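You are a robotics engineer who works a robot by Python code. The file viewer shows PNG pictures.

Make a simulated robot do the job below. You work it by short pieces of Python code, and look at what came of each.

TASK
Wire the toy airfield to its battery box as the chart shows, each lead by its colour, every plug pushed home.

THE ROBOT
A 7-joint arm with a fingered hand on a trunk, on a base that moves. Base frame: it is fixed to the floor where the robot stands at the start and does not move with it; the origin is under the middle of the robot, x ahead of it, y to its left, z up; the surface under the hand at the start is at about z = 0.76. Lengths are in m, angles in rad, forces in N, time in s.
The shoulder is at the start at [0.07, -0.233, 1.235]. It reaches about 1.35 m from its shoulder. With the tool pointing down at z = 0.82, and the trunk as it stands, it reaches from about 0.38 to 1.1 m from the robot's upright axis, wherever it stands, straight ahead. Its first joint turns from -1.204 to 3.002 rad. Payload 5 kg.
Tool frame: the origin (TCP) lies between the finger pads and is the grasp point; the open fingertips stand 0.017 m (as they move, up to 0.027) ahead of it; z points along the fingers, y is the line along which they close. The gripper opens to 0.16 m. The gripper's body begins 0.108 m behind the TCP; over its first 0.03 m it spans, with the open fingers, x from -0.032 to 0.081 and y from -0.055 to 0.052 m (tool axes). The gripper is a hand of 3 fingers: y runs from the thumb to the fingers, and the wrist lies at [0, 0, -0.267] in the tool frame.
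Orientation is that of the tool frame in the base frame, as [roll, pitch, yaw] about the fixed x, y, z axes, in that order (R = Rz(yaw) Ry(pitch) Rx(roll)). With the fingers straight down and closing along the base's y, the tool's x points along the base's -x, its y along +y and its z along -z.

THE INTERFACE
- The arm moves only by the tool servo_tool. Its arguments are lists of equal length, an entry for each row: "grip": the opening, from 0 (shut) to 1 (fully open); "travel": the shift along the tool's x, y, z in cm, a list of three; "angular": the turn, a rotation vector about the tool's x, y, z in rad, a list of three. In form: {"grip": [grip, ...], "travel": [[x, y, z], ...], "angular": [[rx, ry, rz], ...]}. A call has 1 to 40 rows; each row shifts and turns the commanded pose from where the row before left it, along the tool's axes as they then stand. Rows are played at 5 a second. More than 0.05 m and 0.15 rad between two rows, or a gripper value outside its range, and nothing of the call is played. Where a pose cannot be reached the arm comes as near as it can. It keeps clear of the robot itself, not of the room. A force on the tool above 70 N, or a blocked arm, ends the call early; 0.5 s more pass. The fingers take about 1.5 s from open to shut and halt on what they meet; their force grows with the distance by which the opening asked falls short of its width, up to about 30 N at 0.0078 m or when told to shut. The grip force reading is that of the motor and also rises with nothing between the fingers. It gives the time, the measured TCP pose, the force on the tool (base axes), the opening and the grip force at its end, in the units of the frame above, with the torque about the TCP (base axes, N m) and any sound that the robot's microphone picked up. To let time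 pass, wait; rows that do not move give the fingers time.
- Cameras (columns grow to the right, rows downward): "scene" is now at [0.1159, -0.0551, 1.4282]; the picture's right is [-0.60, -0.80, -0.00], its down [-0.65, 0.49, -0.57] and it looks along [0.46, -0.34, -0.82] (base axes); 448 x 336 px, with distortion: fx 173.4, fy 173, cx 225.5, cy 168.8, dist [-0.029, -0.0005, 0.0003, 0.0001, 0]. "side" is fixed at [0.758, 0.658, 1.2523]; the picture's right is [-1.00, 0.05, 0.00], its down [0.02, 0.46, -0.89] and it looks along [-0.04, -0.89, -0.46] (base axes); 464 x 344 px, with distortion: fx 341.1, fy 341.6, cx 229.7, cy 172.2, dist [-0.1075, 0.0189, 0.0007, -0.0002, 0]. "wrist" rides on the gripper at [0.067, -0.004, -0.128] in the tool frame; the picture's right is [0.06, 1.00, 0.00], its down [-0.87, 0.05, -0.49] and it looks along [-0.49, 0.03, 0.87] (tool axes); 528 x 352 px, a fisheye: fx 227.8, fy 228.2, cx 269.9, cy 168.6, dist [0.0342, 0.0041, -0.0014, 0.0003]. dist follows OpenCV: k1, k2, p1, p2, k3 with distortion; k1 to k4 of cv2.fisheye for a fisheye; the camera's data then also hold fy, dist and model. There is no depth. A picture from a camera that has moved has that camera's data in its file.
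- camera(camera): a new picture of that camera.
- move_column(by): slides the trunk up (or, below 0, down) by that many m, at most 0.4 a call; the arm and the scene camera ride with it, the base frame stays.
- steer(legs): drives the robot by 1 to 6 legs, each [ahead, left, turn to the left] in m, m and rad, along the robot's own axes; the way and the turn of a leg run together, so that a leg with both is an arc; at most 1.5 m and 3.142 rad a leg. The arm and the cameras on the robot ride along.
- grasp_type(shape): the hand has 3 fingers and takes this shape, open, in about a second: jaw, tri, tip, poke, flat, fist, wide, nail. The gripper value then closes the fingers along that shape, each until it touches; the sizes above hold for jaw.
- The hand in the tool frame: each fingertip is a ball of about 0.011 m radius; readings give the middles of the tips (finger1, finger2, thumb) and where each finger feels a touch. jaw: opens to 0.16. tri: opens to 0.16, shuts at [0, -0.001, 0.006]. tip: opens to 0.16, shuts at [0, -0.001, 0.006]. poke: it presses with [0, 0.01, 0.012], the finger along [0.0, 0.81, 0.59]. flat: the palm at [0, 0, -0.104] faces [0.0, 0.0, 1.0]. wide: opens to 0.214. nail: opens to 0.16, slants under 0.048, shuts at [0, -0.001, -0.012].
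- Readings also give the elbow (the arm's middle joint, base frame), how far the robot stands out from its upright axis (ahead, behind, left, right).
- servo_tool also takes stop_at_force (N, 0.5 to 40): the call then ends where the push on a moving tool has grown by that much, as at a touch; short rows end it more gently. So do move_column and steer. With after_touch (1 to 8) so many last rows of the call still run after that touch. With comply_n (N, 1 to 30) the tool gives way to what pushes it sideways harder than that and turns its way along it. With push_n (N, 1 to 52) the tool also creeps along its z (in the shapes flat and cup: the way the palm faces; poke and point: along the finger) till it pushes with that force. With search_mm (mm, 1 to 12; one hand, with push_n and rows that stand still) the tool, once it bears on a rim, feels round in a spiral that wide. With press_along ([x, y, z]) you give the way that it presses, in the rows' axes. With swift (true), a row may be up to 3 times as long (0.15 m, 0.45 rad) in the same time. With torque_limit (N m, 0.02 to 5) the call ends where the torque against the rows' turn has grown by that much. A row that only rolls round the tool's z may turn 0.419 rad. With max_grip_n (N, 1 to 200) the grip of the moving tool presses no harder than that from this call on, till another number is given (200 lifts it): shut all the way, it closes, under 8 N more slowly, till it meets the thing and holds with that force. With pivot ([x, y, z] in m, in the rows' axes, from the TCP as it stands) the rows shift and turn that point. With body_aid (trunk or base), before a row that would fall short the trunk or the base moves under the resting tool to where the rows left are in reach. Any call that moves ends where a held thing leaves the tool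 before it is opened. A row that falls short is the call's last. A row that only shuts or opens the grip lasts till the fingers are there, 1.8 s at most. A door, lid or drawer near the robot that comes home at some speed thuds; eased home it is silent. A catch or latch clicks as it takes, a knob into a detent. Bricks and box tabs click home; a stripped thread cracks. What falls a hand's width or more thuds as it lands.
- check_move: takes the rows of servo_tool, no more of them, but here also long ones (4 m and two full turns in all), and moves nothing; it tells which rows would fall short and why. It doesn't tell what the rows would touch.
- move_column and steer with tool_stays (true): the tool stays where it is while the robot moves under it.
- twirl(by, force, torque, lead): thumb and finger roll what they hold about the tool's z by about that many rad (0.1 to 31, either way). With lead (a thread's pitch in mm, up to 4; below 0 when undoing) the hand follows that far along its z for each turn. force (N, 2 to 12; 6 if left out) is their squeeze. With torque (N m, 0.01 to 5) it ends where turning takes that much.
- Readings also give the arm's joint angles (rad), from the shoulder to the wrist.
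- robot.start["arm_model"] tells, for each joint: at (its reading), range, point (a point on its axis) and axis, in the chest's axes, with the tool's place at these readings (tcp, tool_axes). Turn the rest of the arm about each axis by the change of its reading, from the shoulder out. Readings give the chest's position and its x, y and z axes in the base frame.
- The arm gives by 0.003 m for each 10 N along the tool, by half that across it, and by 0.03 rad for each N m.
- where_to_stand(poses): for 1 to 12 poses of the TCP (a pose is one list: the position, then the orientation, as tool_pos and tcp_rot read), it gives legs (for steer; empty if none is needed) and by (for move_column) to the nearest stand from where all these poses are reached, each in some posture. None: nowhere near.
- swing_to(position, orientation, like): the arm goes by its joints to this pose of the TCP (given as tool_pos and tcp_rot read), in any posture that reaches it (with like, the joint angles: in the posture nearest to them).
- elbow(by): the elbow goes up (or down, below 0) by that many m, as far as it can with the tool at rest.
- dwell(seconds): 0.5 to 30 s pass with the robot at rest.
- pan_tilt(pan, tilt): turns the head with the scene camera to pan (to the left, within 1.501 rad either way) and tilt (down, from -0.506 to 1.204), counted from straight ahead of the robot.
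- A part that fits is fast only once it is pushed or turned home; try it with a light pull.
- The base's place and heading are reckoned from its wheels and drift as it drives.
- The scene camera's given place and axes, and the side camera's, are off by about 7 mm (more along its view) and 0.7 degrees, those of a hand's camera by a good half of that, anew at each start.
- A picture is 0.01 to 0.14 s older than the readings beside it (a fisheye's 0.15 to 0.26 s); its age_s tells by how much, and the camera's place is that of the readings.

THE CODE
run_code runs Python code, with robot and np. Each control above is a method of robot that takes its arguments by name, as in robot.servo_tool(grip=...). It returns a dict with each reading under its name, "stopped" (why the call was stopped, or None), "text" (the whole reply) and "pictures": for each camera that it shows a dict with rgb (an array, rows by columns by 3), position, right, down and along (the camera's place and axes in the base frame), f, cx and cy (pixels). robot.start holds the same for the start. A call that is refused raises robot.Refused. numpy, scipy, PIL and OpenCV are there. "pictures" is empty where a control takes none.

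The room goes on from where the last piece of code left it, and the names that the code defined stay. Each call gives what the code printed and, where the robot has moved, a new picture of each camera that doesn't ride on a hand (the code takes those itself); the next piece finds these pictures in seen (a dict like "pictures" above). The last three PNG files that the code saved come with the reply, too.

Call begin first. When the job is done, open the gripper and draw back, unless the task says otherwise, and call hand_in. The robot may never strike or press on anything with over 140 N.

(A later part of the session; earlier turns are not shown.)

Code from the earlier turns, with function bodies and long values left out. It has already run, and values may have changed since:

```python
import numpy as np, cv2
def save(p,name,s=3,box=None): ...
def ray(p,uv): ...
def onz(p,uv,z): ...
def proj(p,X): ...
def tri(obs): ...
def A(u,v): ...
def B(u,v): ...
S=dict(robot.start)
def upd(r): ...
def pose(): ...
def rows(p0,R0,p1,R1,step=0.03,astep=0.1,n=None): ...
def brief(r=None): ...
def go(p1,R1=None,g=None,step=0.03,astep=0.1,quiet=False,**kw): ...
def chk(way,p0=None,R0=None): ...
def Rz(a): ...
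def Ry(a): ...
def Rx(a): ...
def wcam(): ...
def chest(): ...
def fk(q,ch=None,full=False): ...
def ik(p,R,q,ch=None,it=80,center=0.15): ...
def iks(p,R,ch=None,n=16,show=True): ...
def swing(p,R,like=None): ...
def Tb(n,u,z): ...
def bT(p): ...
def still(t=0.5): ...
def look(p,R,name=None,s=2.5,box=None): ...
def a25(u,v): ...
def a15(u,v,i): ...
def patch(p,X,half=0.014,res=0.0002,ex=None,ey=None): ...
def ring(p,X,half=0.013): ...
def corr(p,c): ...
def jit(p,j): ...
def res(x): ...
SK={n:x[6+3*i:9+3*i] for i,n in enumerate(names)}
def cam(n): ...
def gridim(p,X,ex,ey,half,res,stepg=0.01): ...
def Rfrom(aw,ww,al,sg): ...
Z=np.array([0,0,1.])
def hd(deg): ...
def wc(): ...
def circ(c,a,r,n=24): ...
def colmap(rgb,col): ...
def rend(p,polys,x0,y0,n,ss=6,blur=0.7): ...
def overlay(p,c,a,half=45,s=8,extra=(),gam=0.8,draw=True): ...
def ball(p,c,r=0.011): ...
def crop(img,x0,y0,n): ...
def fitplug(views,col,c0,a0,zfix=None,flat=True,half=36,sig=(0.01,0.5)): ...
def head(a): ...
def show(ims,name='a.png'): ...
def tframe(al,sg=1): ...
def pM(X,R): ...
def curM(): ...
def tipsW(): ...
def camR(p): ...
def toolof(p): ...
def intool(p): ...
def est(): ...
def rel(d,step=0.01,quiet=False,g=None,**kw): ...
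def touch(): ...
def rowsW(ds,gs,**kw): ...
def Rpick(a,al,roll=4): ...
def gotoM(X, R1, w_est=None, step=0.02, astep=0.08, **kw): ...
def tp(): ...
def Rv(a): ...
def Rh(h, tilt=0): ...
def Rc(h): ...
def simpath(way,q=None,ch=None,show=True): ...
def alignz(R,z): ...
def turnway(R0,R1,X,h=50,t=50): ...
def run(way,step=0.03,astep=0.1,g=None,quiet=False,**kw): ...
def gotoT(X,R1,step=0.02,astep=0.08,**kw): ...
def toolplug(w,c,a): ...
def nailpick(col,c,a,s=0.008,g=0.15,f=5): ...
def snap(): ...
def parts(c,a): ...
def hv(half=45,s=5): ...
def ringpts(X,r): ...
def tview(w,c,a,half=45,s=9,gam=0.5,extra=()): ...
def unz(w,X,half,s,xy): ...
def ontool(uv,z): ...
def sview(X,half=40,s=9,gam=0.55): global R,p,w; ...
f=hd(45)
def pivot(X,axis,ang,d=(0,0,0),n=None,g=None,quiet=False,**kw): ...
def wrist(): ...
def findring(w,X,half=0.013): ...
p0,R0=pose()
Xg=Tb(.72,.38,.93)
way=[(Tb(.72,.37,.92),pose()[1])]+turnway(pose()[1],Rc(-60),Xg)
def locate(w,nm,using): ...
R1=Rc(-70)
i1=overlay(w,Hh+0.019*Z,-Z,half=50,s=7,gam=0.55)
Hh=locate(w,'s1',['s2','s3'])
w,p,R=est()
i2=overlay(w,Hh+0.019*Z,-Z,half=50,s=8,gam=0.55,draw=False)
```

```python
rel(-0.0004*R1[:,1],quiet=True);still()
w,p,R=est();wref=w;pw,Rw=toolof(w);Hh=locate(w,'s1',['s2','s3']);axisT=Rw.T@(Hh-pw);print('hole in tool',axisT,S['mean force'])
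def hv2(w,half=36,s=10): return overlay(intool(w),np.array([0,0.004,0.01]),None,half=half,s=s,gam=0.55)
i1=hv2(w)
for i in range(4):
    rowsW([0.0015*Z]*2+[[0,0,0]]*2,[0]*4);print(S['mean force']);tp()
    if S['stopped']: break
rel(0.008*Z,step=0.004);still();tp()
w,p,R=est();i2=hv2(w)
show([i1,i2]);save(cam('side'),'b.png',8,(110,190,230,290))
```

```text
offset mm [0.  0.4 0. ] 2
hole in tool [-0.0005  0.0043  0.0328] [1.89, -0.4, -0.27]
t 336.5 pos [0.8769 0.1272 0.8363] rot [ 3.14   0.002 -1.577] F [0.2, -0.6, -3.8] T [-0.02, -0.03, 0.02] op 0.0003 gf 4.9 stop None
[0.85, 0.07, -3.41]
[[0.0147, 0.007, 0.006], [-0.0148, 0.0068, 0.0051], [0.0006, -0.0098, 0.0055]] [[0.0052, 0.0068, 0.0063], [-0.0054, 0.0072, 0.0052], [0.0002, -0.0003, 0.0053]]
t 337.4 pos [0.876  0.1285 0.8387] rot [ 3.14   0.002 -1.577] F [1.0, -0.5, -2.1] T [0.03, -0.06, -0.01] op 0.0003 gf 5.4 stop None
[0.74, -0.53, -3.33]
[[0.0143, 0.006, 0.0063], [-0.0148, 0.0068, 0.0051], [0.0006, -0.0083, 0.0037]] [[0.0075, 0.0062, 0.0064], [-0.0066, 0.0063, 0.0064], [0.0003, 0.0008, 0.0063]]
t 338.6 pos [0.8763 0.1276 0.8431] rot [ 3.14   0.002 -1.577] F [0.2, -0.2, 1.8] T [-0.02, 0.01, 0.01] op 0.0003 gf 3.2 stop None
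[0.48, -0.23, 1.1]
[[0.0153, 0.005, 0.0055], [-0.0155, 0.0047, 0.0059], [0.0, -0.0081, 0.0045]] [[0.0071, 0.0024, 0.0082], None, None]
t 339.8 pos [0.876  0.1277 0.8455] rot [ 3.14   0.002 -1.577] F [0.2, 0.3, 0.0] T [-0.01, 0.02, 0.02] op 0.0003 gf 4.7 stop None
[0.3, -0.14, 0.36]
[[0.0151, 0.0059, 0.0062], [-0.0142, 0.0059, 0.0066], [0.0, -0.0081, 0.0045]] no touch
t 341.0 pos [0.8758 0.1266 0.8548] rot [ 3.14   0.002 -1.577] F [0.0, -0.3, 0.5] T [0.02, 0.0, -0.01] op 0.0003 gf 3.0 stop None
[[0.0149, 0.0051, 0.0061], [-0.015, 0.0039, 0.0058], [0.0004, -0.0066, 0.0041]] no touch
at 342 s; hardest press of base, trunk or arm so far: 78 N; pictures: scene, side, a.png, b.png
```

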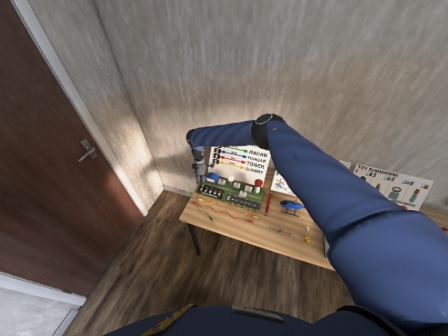

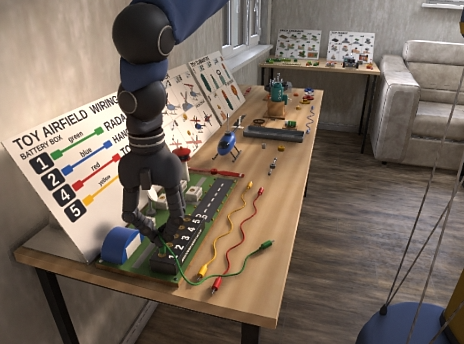

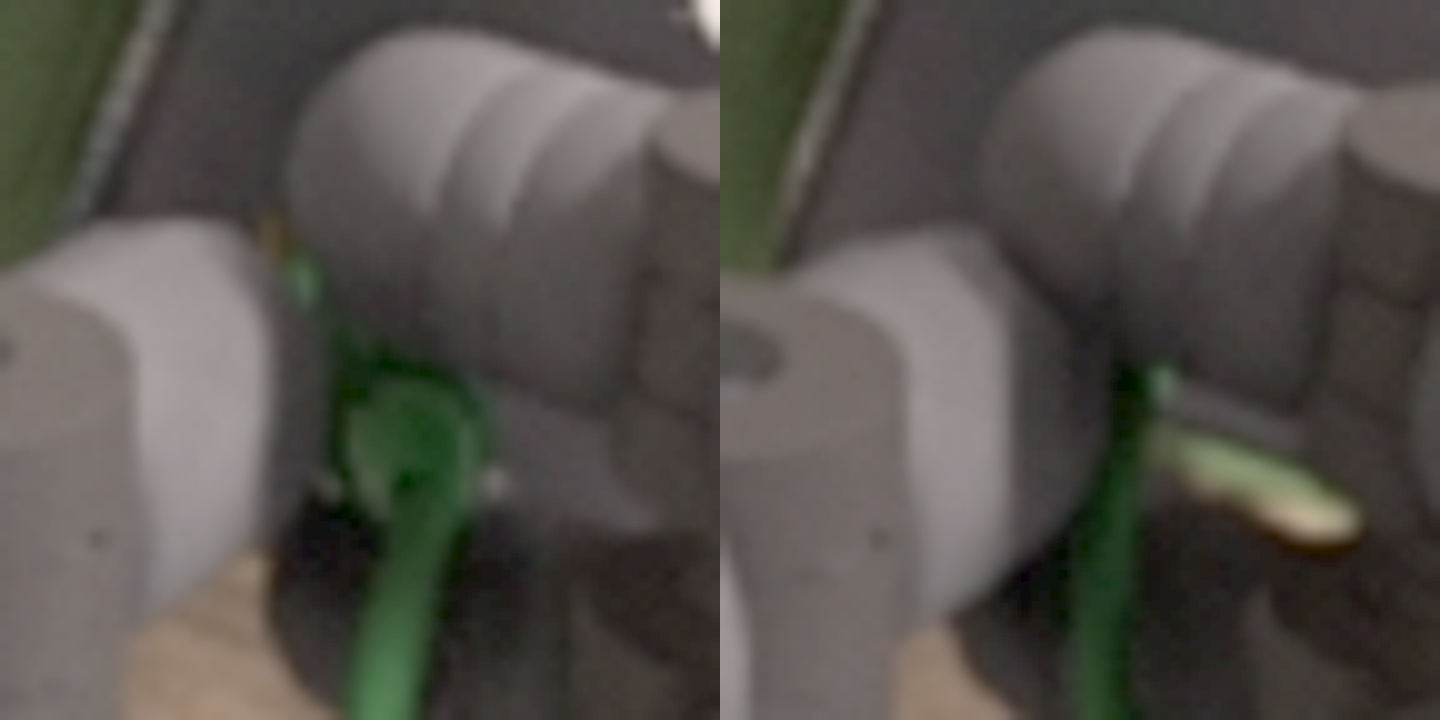

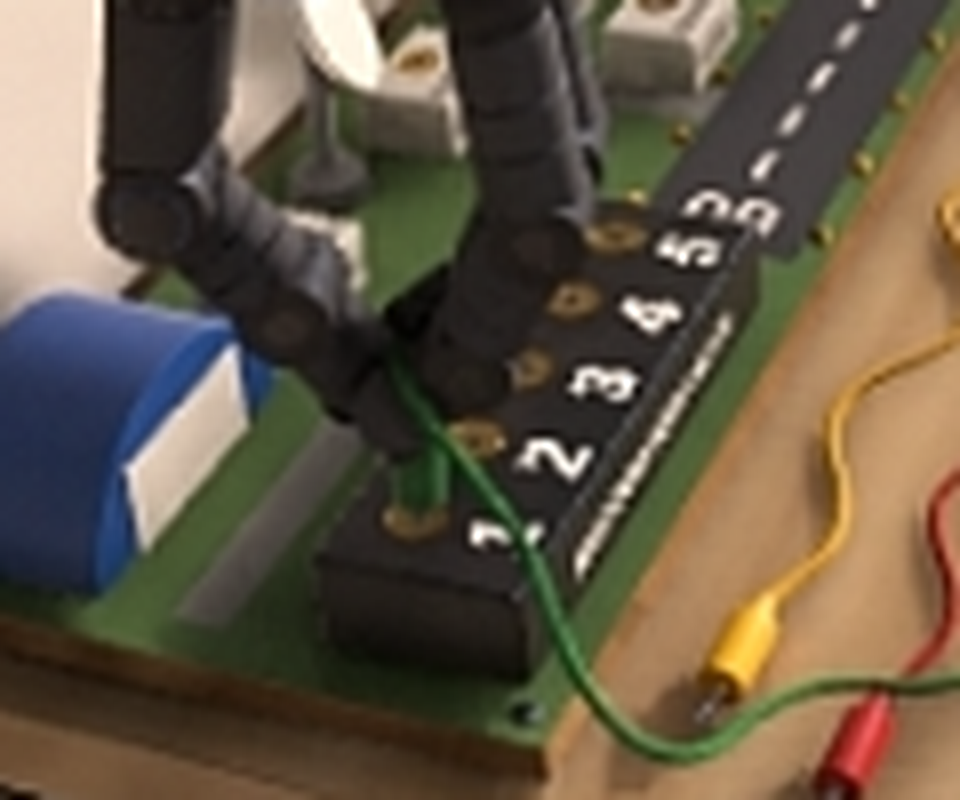

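```python
rowsW([[0,0,0]]*3,[0.1,0.2,0.2]);still()
w,p,R=est();Hh=locate(w,'s1',['s2','s3'])
PT2=np.array([-0.0085,0.0003,0.0055])    # pinch point in the tool frame
gotoT(Hh+0.024*Z-R1@PT2,R1,step=0.006,stop_at_force=3);still();tp()
w,p,R=est();Hh=locate(w,'s1',['s2','s3']);i1=overlay(w,Hh+0.019*Z,-Z,half=40,s=9,gam=0.55);print(toolplug(w,Hh+0.019*Z,-Z))
rowsW([[0,0,0]]*7,[0.15,0.1,0.07,0.05,0.05,0.05,0.05],max_grip_n=5);tp();print(R1.T@np.array(S['mean force']))
w,p,R=est();i2=overlay(w,Hh+0.019*Z,-Z,half=40,s=9,gam=0.55,draw=False)
show([i1,i2])
```

```text
t 346.6 pos [0.8756 0.1267 0.8545] rot [ 3.14   0.002 -1.577] F [-0.3, -0.4, 0.4] T [0.0, -0.01, 0.0] op 0.0337 gf 0.2 stop None
offset mm [-0.6  0.1  0. ] 2
t 348.5 pos [0.8729 0.1195 0.8328] rot [-3.137 -0.002 -1.57 ] F [-0.3, 0.2, -0.3] T [-0.06, 0.01, -0.02] op 0.0337 gf 0.0 stop None
[[0.0149, 0.0261, 0.0069], [-0.0153, 0.0267, 0.0061], [0.0005, -0.028, 0.0036]] no touch
offset mm [-0.3  0.6  0. ] 2
(array([-0.0085,  0.0012,  0.0114]), array([-0.0041,  0.0062,  1.    ]))
t 352.4 pos [0.8728 0.1196 0.833 ] rot [-3.137 -0.002 -1.57 ] F [0.6, 1.2, 0.5] T [0.0, 0.0, 0.02] op 0.0073 gf 0.0 stop None
[[0.0151, 0.0153, 0.0055], [-0.0144, 0.0144, 0.0057], [-0.0015, -0.0165, 0.0045]] [None, [-0.0104, 0.0059, 0.0071], None]
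[ 0.1  -0.01  0.  ]
at 352 s; hardest press of base, trunk or arm so far: 78 N; pictures: scene, side, a.png
```

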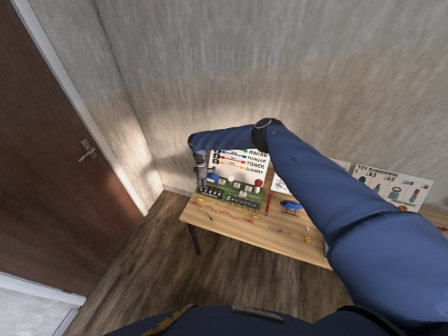

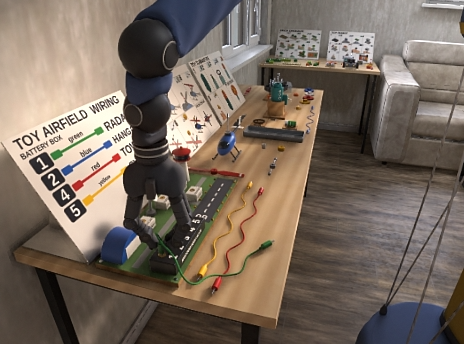

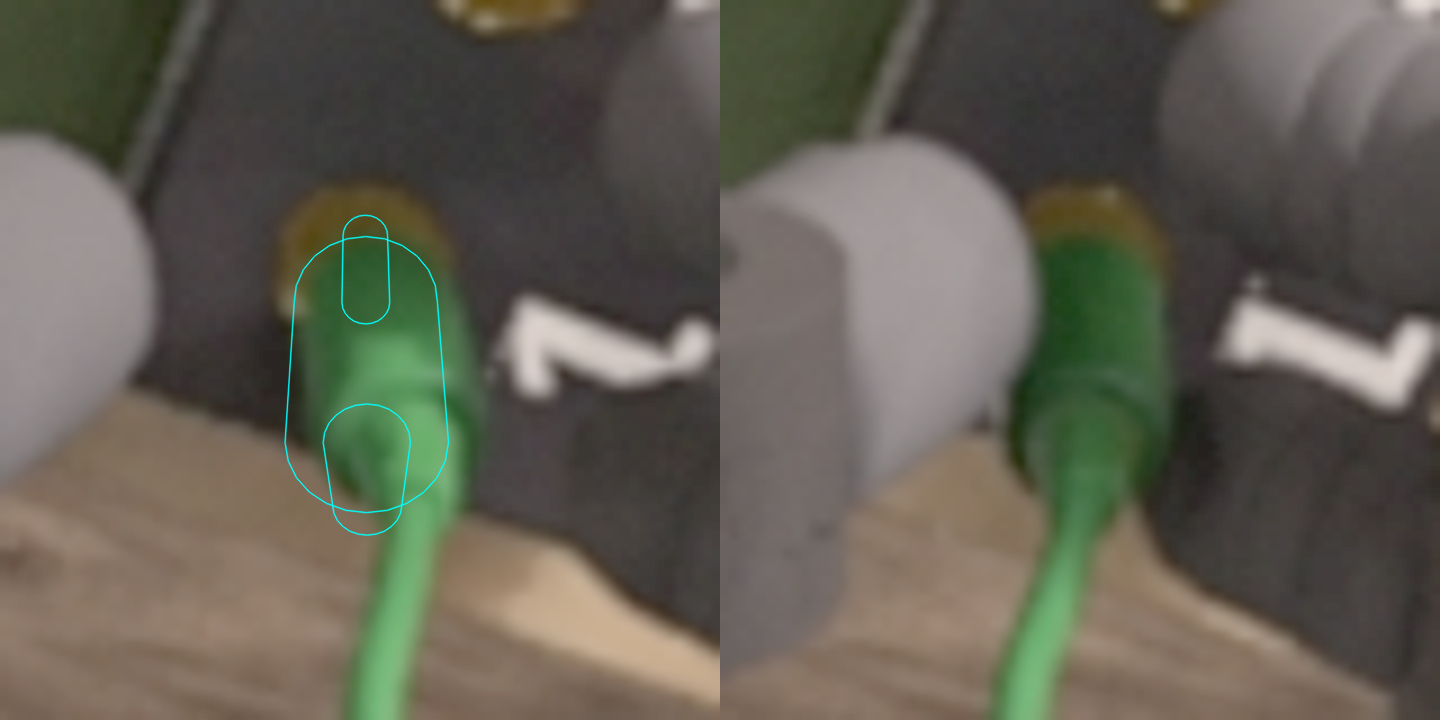

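```python
rowsW([[0,0,0]]*6,[0.02,0,0,0,0,0],max_grip_n=12);tp();print(R1.T@np.array(S['mean force']))
w,p,R=est();i1=hv2(w,40,9)
for i in range(4):
    rowsW([0.0015*Z]*2+[[0,0,0]]*2,[0]*4);print(R1.T@np.array(S['mean force']));tp()
    if S['stopped']: break
w,p,R=est();i2=hv2(w,40,9)
show([i1,i2]);save(cam('side'),'b.png',8,(110,190,230,290))
```

```text
t 354.0 pos [0.8728 0.1196 0.8326] rot [-3.137 -0.002 -1.57 ] F [0.0, 0.5, -0.3] T [0.03, 0.01, 0.0] op 0.0048 gf 12.1 stop None
[[0.0142, 0.006, 0.0028], [-0.0148, 0.015, 0.0071], [-0.0002, -0.012, 0.0043]] [None, [-0.0114, 0.0079, 0.0064], [-0.0055, -0.004, 0.0047]]
[-0.19  0.12 -0.12]
t 355.0 pos [0.8719 0.1189 0.8344] rot [-3.137 -0.002 -1.57 ] F [-0.3, 0.2, -1.7] T [0.05, 0.02, -0.02] op 0.0039 gf 11.8 stop None
[-0.55  0.78  0.83]
[[0.0152, 0.0048, 0.0028], [-0.0145, 0.0142, 0.0069], [-0.0002, -0.012, 0.0043]] [None, [-0.0114, 0.0076, 0.0052], [-0.0044, -0.0041, 0.0038]]
t 355.8 pos [0.8739 0.1193 0.8383] rot [-3.139 -0.002 -1.57 ] F [-0.1, 0.1, 0.4] T [-0.02, 0.03, -0.02] op 0.0039 gf 11.6 stop None
[0.38 0.12 0.17]
[[0.0152, 0.0048, 0.0028], [-0.0145, 0.0142, 0.0069], [-0.0002, -0.012, 0.0043]] [None, [-0.0116, 0.008, 0.0061], [-0.0056, -0.0042, 0.0051]]
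t 356.7 pos [0.8738 0.1202 0.8409] rot [-3.139 -0.002 -1.57 ] F [-0.6, -0.2, 0.7] T [0.0, 0.01, 0.0] op 0.0037 gf 12.1 stop None
[-0.    0.33  0.51]
[[0.0152, 0.0048, 0.0028], [-0.015, 0.0139, 0.0056], [-0.0002, -0.012, 0.0043]] [None, [-0.0104, 0.0081, 0.006], [-0.0043, -0.004, 0.0052]]
t 357.6 pos [0.8719 0.12   0.8421] rot [-3.139 -0.002 -1.57 ] F [-0.2, -0.5, -0.5] T [-0.03, 0.0, -0.03] op 0.0037 gf 12.2 stop None
[ 0.33  0.22 -0.36]
[[0.0152, 0.0048, 0.0028], [-0.015, 0.0139, 0.0056], [-0.0002, -0.012, 0.0043]] [None, [-0.0109, 0.0086, 0.0068], [-0.0051, -0.0036, 0.0053]]
at 358 s; hardest press of base, trunk or arm so far: 78 N; pictures: scene, side, a.png, b.png
```

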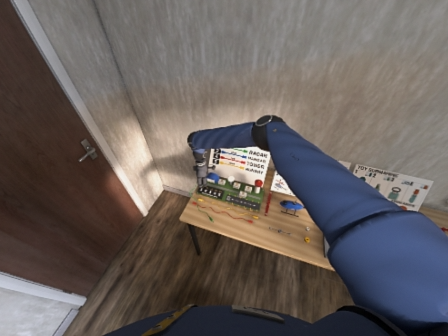

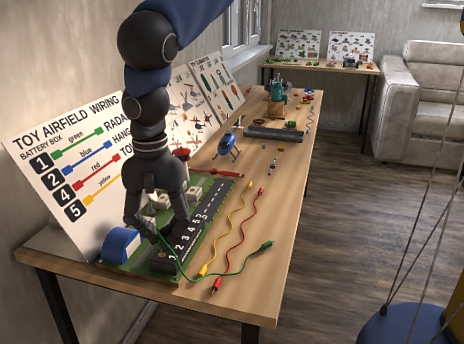

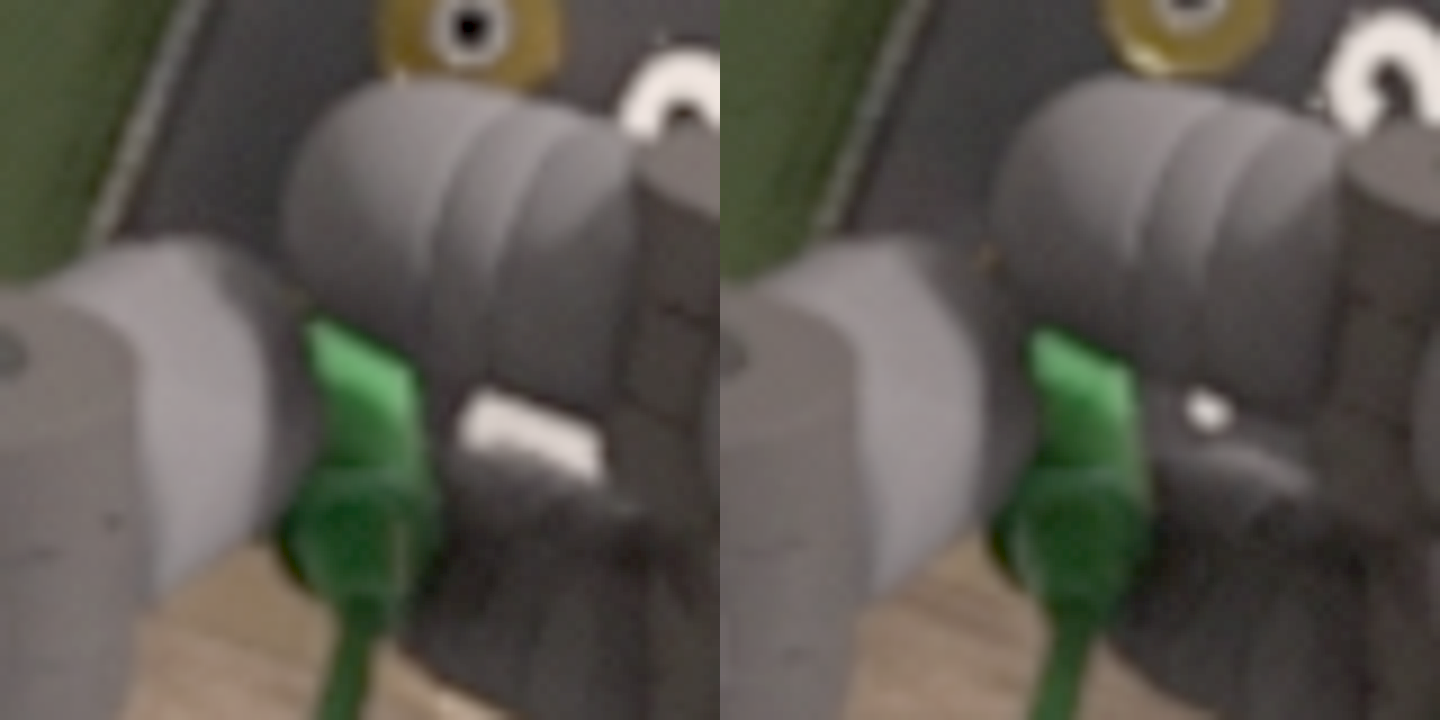

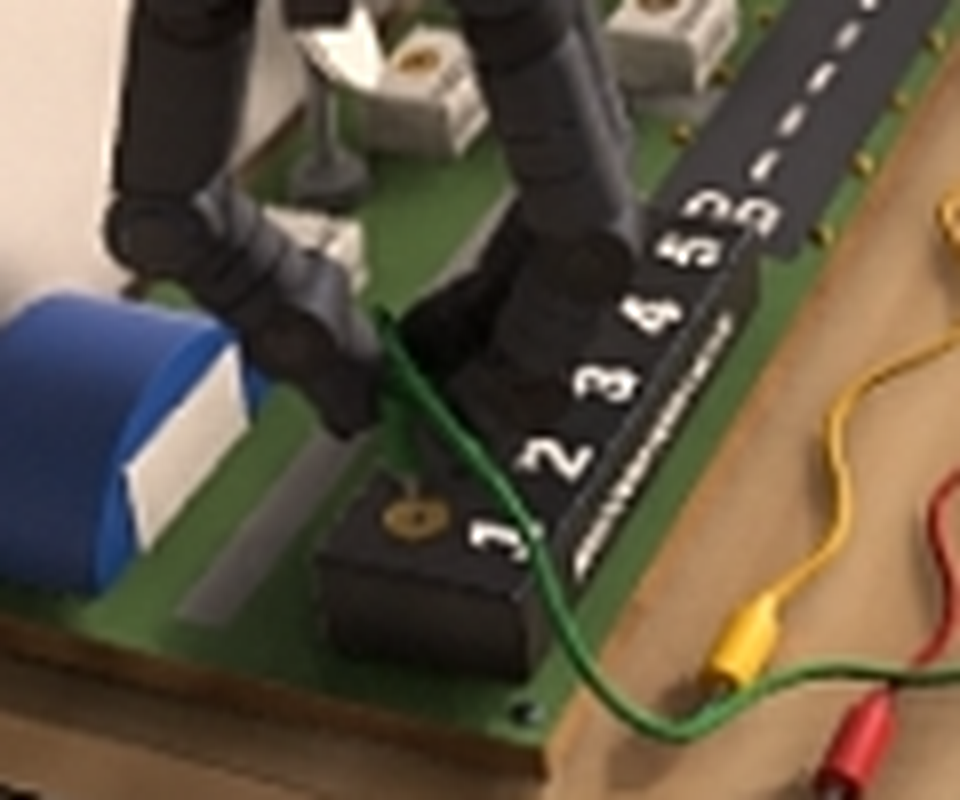

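```python
tipT=np.array([-0.0082,0.0015,0.0374]);aT=np.array([0,0,1.])
R1=pose()[1]
way=[(Tb(.778,.418,.835)-R1@tipT,R1),(Tb(.80,.23,.835)-R1@tipT,R1),(SK['radar']+0.022*Z-R1@tipT,R1)]
run(way,step=0.02);still(0.5);tp()
w,p,R=est();Hh=locate(w,'radar',['tower','runway']);print(toolplug(w,Hh,-Z))
show([hv2(w,40,9),overlay(w,Hh,None,half=60,s=6,gam=0.7,extra=[ringpts(Hh,0.0075)])]);save(cam('side'),'b.png',5,(110,140,330,320))
```

```text
t 363.0 pos [ 0.907  -0.1156  0.8531] rot [ 3.137 -0.002 -1.567] F [0.1, -0.8, -0.3] T [-0.01, -0.03, 0.0] op 0.0043 gf 11.7 stop None
[1.477, 0.255, -2.136, 1.112, -0.997, 0.161, -0.641] [ 0.7  -0.11  1.44]
[[0.0152, 0.0048, 0.0028], [-0.015, 0.0139, 0.0056], [-0.0002, -0.012, 0.0043]] [None, [-0.0112, 0.0065, 0.0055], [-0.0048, -0.0053, 0.004]]
offset mm [-0.1 -0.8  0. ] 2
(array([-0.0081,  0.0049,  0.0602]), array([0.0001, 0.0049, 1.    ]))
at 365 s; hardest press of base, trunk or arm so far: 78 N; pictures: scene, side, a.png, b.png
```

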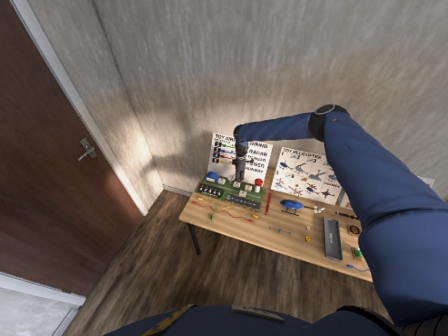

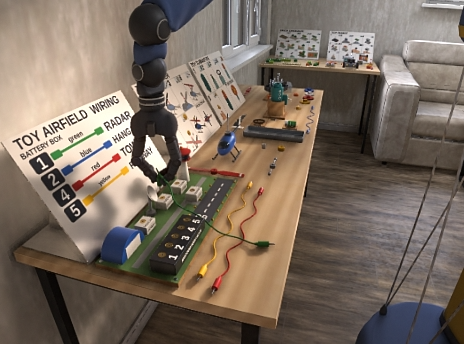

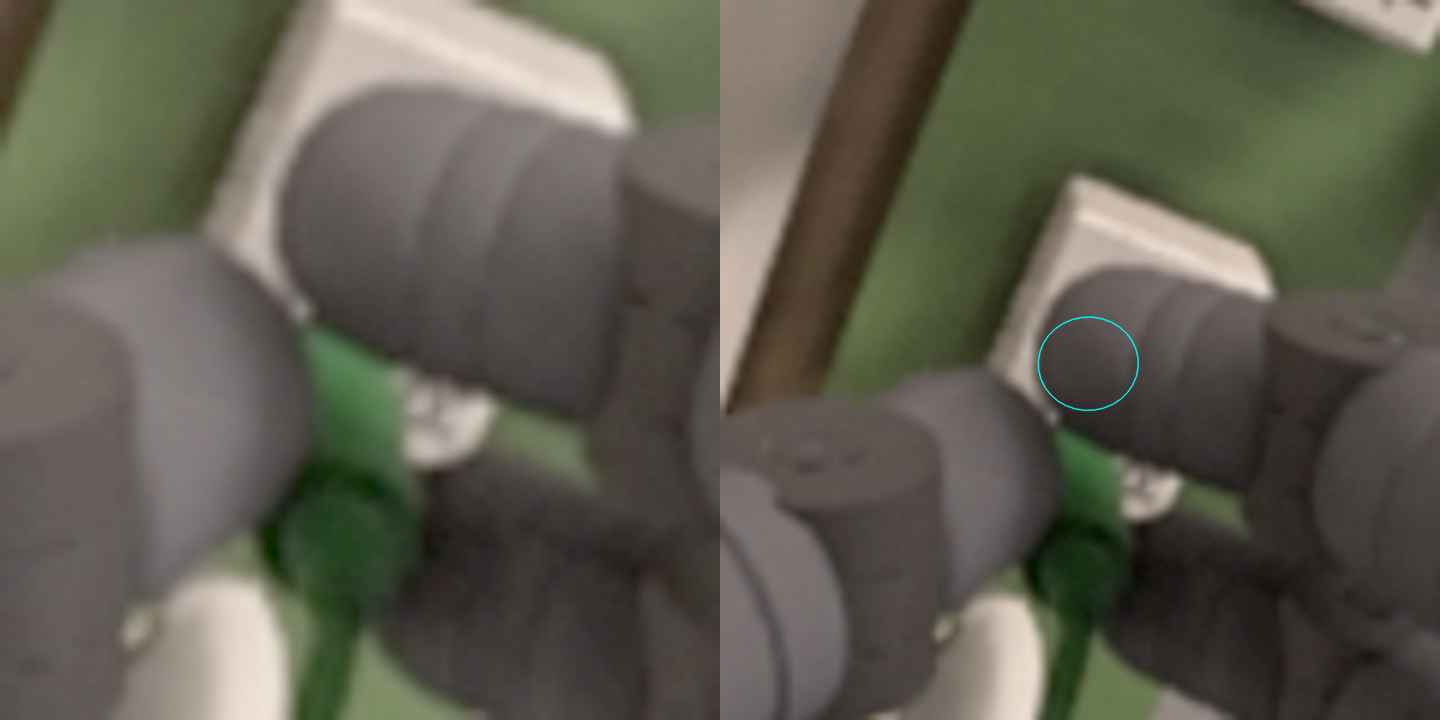

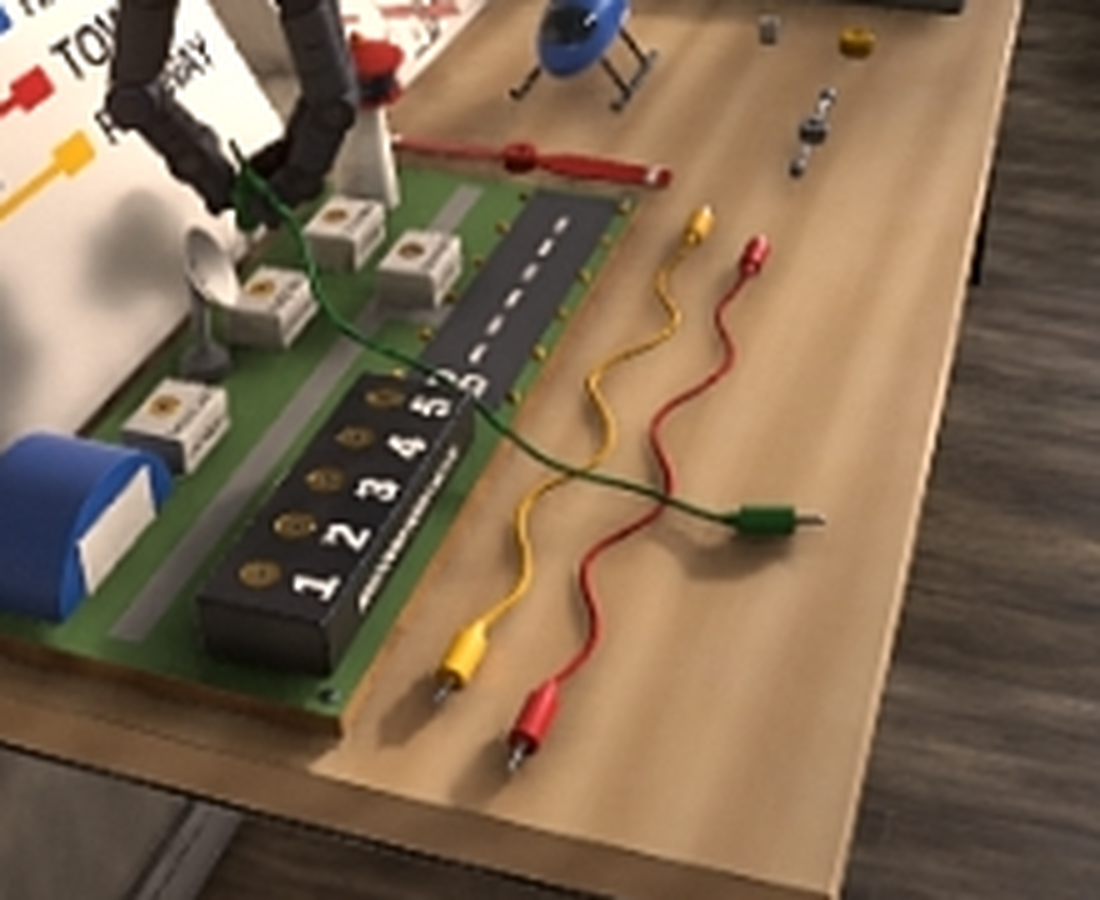

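```python
tipT=np.array([-0.009,0.0003,0.0374])
pw,Rw=toolof(w);d=Hh-(pw+Rw@tipT)
rel([d[0],d[1],d[2]+0.004],step=0.007,quiet=True)
rel([0,0,-0.013],step=0.0015,stop_at_force=3);tp()
w,p,R=est();Hh=locate(w,'radar',['tower','runway']);print(toolplug(w,Hh,-Z)[0],R1.T@np.array(S['wrist_force']))
show([hv2(w,40,9)]);save(cam('side'),'b.png',10,(130,160,220,230))
```

```text
t 370.0 pos [ 0.903  -0.1148  0.8264] rot [-3.138  0.    -1.57 ] F [0.2, -0.2, 0.2] T [0.02, -0.04, -0.01] op 0.0046 gf 12.5 stop stopped in row 9: the force on the tool changed by as much as was asked; the commanded pose now lies on the row's line, as far along as the tool got
[[0.0152, 0.0048, 0.0028], [-0.015, 0.0127, 0.0057], [-0.0002, -0.012, 0.0043]] [None, [-0.0113, 0.0075, 0.0043], [-0.0052, -0.0046, 0.0051]]
offset mm [-1.2  0.1  0. ] 2
[-0.0085 -0.0001  0.0328] [ 0.2006 -0.2004 -0.1991]
at 370 s; hardest press of base, trunk or arm so far: 78 N; pictures: scene, side, a.png, b.png
```

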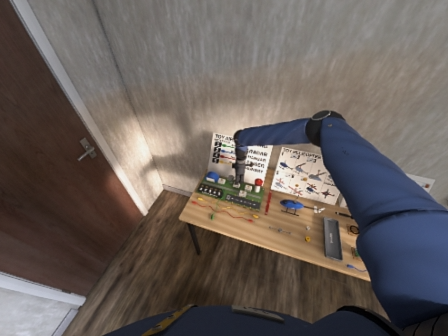

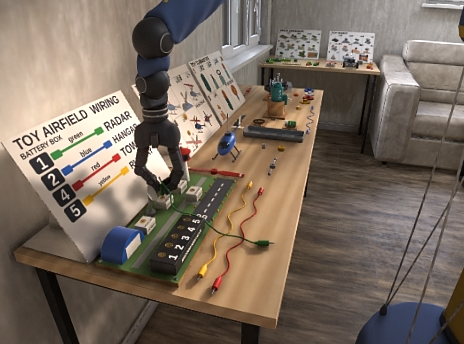

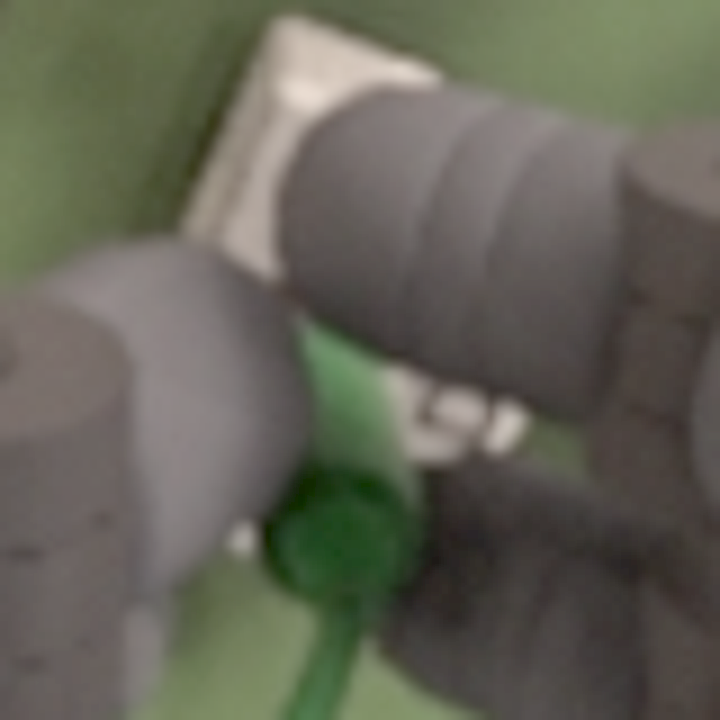

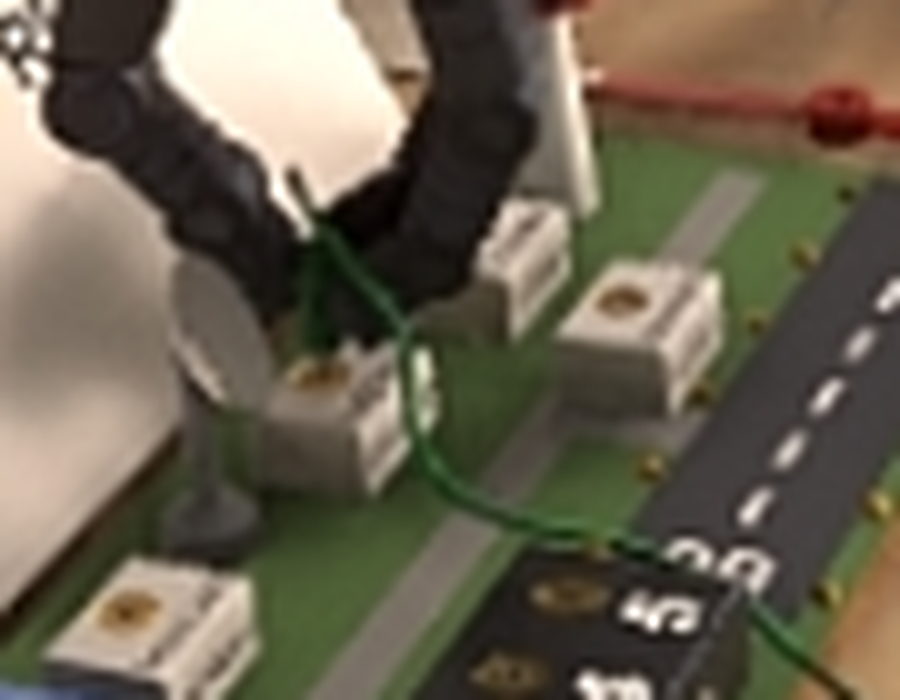

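```python
def snd(): return [l for l in S['text'].split('\n') if any(k in l for k in ('sound','click','heard','thud'))]
for i in range(7):
    r=rowsW([-0.001*Z]*2+[[0,0,0]]*2,[0]*4);print(R1.T@np.array(S['mean force']),snd());tp()
    if r['stopped'] or S['mean force'][2]>13 or snd(): break
w,p,R=est();Hh=locate(w,'radar',['tower','runway']);print(toolplug(w,Hh,-Z)[0])
show([hv2(w,40,9)]);save(cam('side'),'b.png',10,(130,160,220,230))
```

```text
t 370.8 pos [ 0.9028 -0.1171  0.8255] rot [-3.138  0.001 -1.57 ] F [1.0, -0.2, 3.0] T [0.05, -0.04, -0.01] op 0.0046 gf 11.8 stop None
[ 0.0874 -1.0684 -3.2571] []
[[0.0152, 0.0048, 0.0028], [-0.015, 0.0127, 0.0057], [-0.0002, -0.012, 0.0043]] [None, [-0.0109, 0.007, 0.0041], [-0.0054, -0.006, 0.0054]]
t 371.8 pos [ 0.9011 -0.1177  0.823 ] rot [-3.138  0.001 -1.57 ] F [1.4, 1.2, 2.2] T [0.0, -0.07, -0.01] op 0.0048 gf 11.8 stop None
[ 0.0679 -1.3688 -3.4263] []
[[0.0152, 0.0048, 0.0028], [-0.015, 0.0127, 0.0057], [-0.0004, -0.0127, 0.0032]] [None, [-0.0112, 0.0067, 0.0048], [-0.005, -0.0058, 0.0051]]
t 372.7 pos [ 0.9031 -0.116   0.8221] rot [-3.138  0.001 -1.57 ] F [1.2, -0.3, 5.0] T [0.02, -0.02, 0.0] op 0.0049 gf 12.5 stop None
[ 0.58   -1.1813 -4.5358] []
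[[0.0152, 0.0048, 0.0028], [-0.015, 0.0127, 0.0057], [-0.0004, -0.0127, 0.0032]] [None, [-0.0108, 0.0073, 0.005], [-0.0049, -0.0056, 0.0049]]
t 373.6 pos [ 0.9027 -0.1166  0.8207] rot [-3.138  0.001 -1.57 ] F [1.1, -0.4, 7.2] T [0.01, -0.05, 0.0] op 0.0053 gf 11.7 stop None
[ 0.2658 -1.4288 -7.3358] []
[[0.0152, 0.0048, 0.0028], [-0.0142, 0.0135, 0.0055], [-0.0004, -0.0127, 0.0032]] [None, [-0.0116, 0.0066, 0.0054], [-0.0046, -0.0049, 0.0047]]
t 374.5 pos [ 0.9031 -0.1161  0.8194] rot [-3.136  0.005 -1.568] F [0.7, -0.2, 8.8] T [0.06, -0.05, -0.03] op 0.0056 gf 11.8 stop None
[-0.1927 -1.3912 -8.1168] []
[[0.0152, 0.0048, 0.0028], [-0.0142, 0.0135, 0.0055], [-0.0004, -0.0127, 0.0032]] [None, [-0.0108, 0.006, 0.0051], [-0.0047, -0.0049, 0.0053]]
t 375.4 pos [ 0.9023 -0.1155  0.8191] rot [-3.136  0.005 -1.568] F [0.9, -0.4, 10.6] T [0.05, -0.02, -0.02] op 0.0057 gf 11.9 stop None
[  0.8715  -1.0761 -10.3355] []
[[0.0152, 0.0048, 0.0028], [-0.0142, 0.0135, 0.0055], [-0.0004, -0.0127, 0.0032]] [None, [-0.0107, 0.006, 0.0045], [-0.0052, -0.0047, 0.0044]]
t 376.3 pos [ 0.9034 -0.117   0.8154] rot [-3.136  0.005 -1.568] F [1.3, -1.2, 8.5] T [0.02, -0.01, -0.03] op 0.0056 gf 12.6 stop None
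[ 1.007  -0.7705 -8.216 ] []
[[0.0152, 0.0048, 0.0028], [-0.0142, 0.0135, 0.0055], [-0.0004, -0.0127, 0.0032]] [None, [-0.0113, 0.0061, 0.005], [-0.0047, -0.0046, 0.0042]]
offset mm [-1.  -0.2  0. ] 2
[-0.0081  0.0005  0.0233]
at 376 s; hardest press of base, trunk or arm so far: 78 N; pictures: scene, side, a.png, b.png
```

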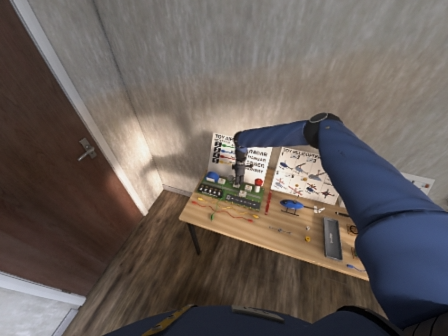

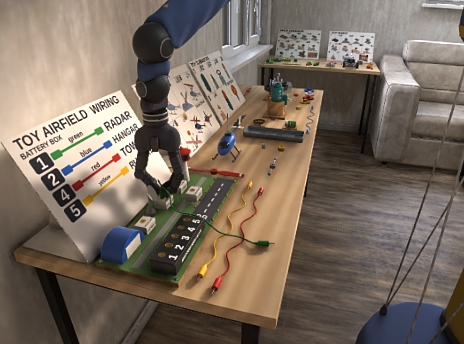

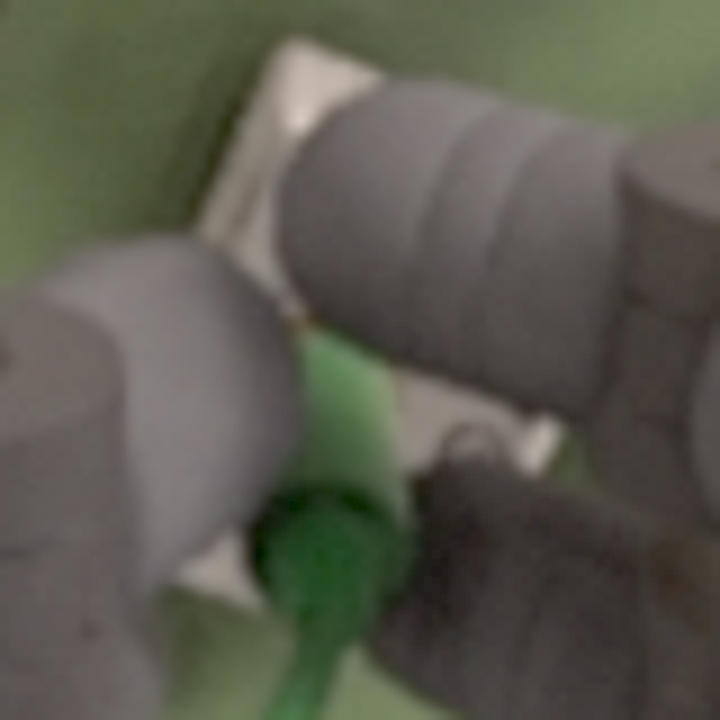

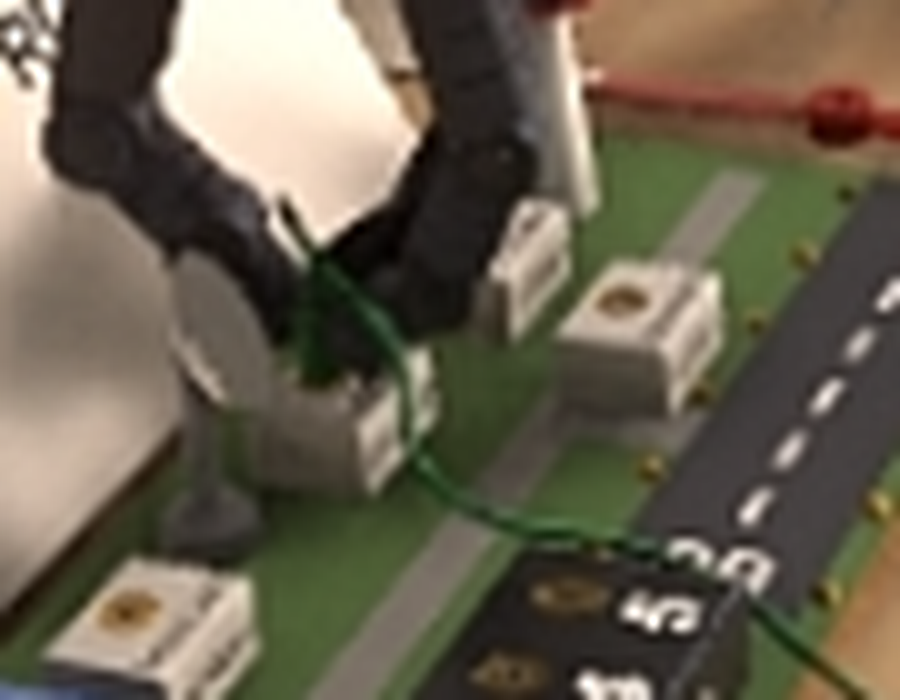

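```python
for i in range(3):
    r=rowsW([-0.001*Z]*2+[[0,0,0]]*2,[0]*4,max_grip_n=16);print(R1.T@np.array(S['mean force']),snd());tp()
    if r['stopped'] or S['mean force'][2]>14 or snd(): break
w,p,R=est();Hh=locate(w,'radar',['tower','runway']);print(toolplug(w,Hh,-Z)[0]);i1=hv2(w,40,9)
print(S['text'])
show([i1]);save(cam('side'),'b.png',10,(130,160,220,230))
```

```text
t 377.3 pos [ 0.9039 -0.1152  0.813 ] rot [-3.134  0.004 -1.569] F [1.4, -0.9, 8.5] T [0.03, 0.01, -0.03] op 0.0048 gf 15.8 stop None
[ 1.2494 -1.6724 -9.0232] ['heard: snap']
[[0.015, 0.0027, 0.0018], [-0.0142, 0.0135, 0.0055], [-0.001, -0.0127, 0.0034]] [None, [-0.0106, 0.0058, 0.0048], [-0.0055, -0.0049, 0.0052]]
offset mm [0.9 0.9 0. ] 2
[-0.0081  0.      0.0202]
time_s: 377.3
tool_pos: [0.9039, -0.1152, 0.813]
tcp_rot: [-3.134, 0.004, -1.569]
wrist_force: [1.4, -0.9, 8.5]
mean force: [1.65, -1.23, 9.03]
ft_torque: [0.03, 0.01, -0.03]
opening: 0.0048
gripper_force: 15.8
shape: tip
fingertips: [[0.015, 0.0027, 0.0018], [-0.0142, 0.0135, 0.0055], [-0.001, -0.0127, 0.0034]]
touch: [-, [-0.0106, 0.0058, 0.0048], [-0.0055, -0.0049, 0.0052]]
joint angles: [1.426, 0.243, -2.142, 1.07, -0.96, 0.14, -0.656]
elbow: [0.6138, -0.34, 1.4144]
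joints allow a turn about the tool's z of: [4.189, -2.618]
trunk travel left (down, up): [-0.903, 0.037]
robot x, y, heading: [0.0007, -0.0017, -0.001]
stands out: [0.973, 0.28, 0.28, 0.444]
chest position: [0.0073, -0.0045, 1.5118]
chest axes: [[1.0, 0.0, -0.005], [0.0, 1.0, 0.0026], [0.005, -0.0026, 1.0]]
head pan, tilt: [0.0, 0.801]
heard: snap
hardest press of base, trunk or arm so far: 78 N
stops so far: 1
at 377 s; hardest press of base, trunk or arm so far: 78 N; pictures: scene, side, a.png, b.png
```

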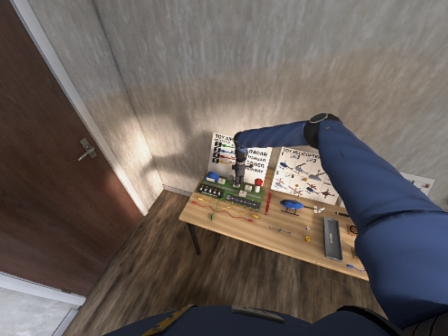

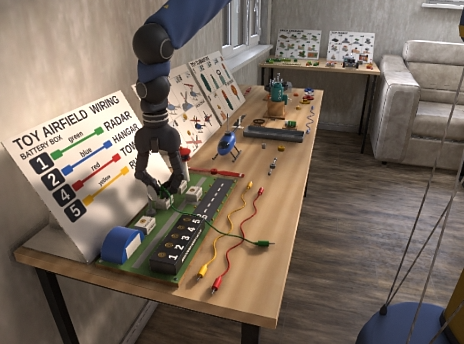

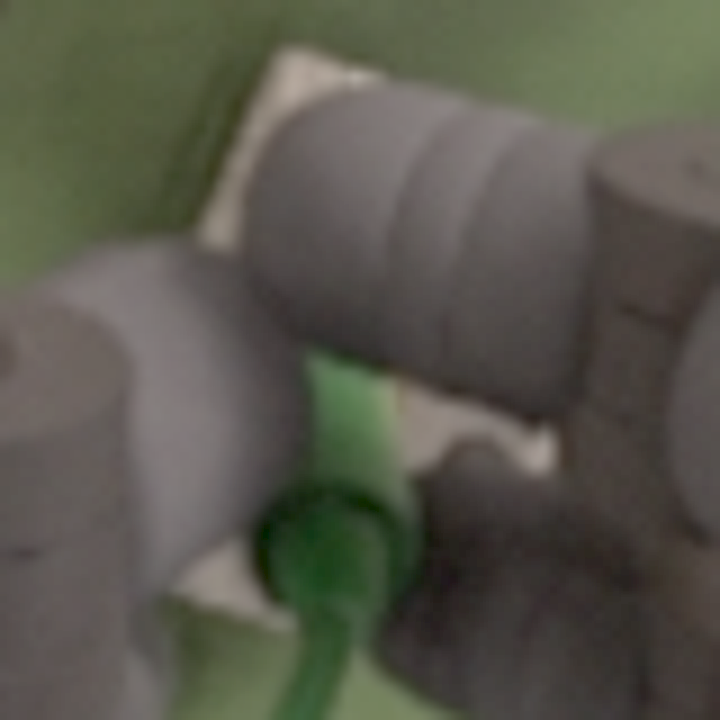

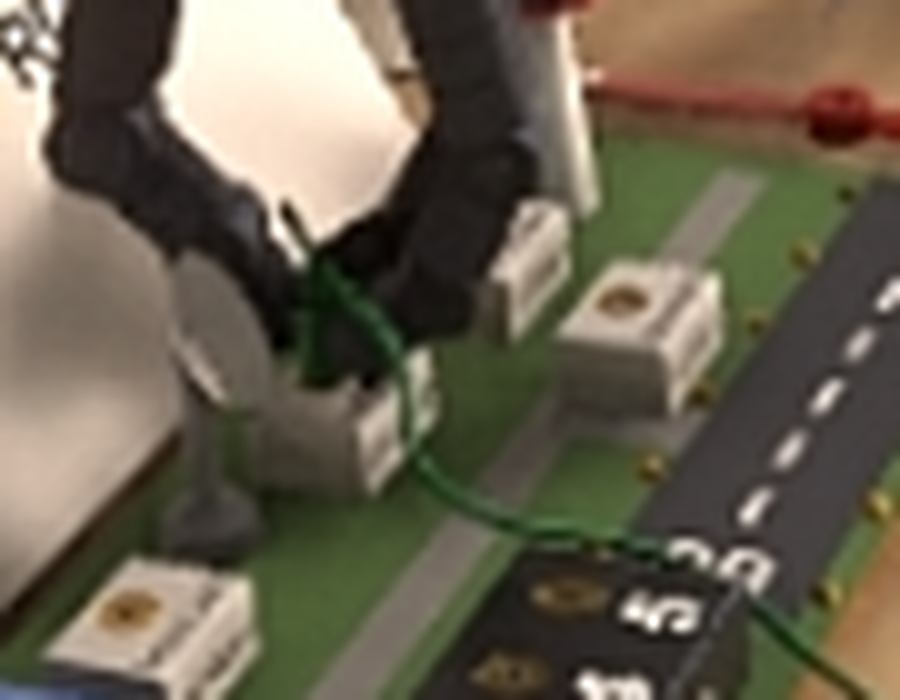

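```python
rowsW([-0.00075*Z]*2+[[0,0,0]]*2,[0]*4);print(R1.T@np.array(S['mean force']),snd())
rowsW([0.001*Z]*3+[[0,0,0]]*3,[0,0,0.03,0.1,0.17,0.17]);tp();print(snd())
w,p,R=est();Hh=locate(w,'radar',['tower','runway']);show([overlay(w,Hh+0.012*Z,-Z,half=40,s=9,gam=0.6,draw=d_) for d_ in (0,1)])
rel(0.075*Z,step=0.012);print(snd())
go(Tb(.66,.27,.92),quiet=True);still();w,p,R=est();save(w,'b.png',2.5);save(cam('side'),'c.png',5,(110,140,330,320))
```

```text
t 378.2 pos [ 0.9041 -0.1154  0.8125] rot [-3.137  0.004 -1.569] F [0.8, -0.7, 10.5] T [0.08, 0.05, -0.02] op 0.0048 gf 15.9 stop None
[ 0.4896 -1.3337 -9.2856] []
t 380.7 pos [ 0.902  -0.1168  0.8109] rot [-3.138  0.    -1.567] F [-0.3, 0.0, 0.2] T [-0.02, -0.02, 0.0] op 0.0276 gf 0.1 stop None
[[0.0145, 0.0242, 0.0064], [-0.0149, 0.0255, 0.0056], [0.0004, -0.026, 0.0055]] no touch
[]
offset mm [ 0.6 -0.7  0. ] 2
t 382.5 pos [ 0.9026 -0.1159  0.8875] rot [-3.137  0.001 -1.569] F [-0.5, -0.1, 0.7] T [0.0, -0.01, 0.04] op 0.0272 gf 0.1 stop None
[]
at 385 s; hardest press of base, trunk or arm so far: 78 N; pictures: scene, side, a.png, b.png, c.png
```

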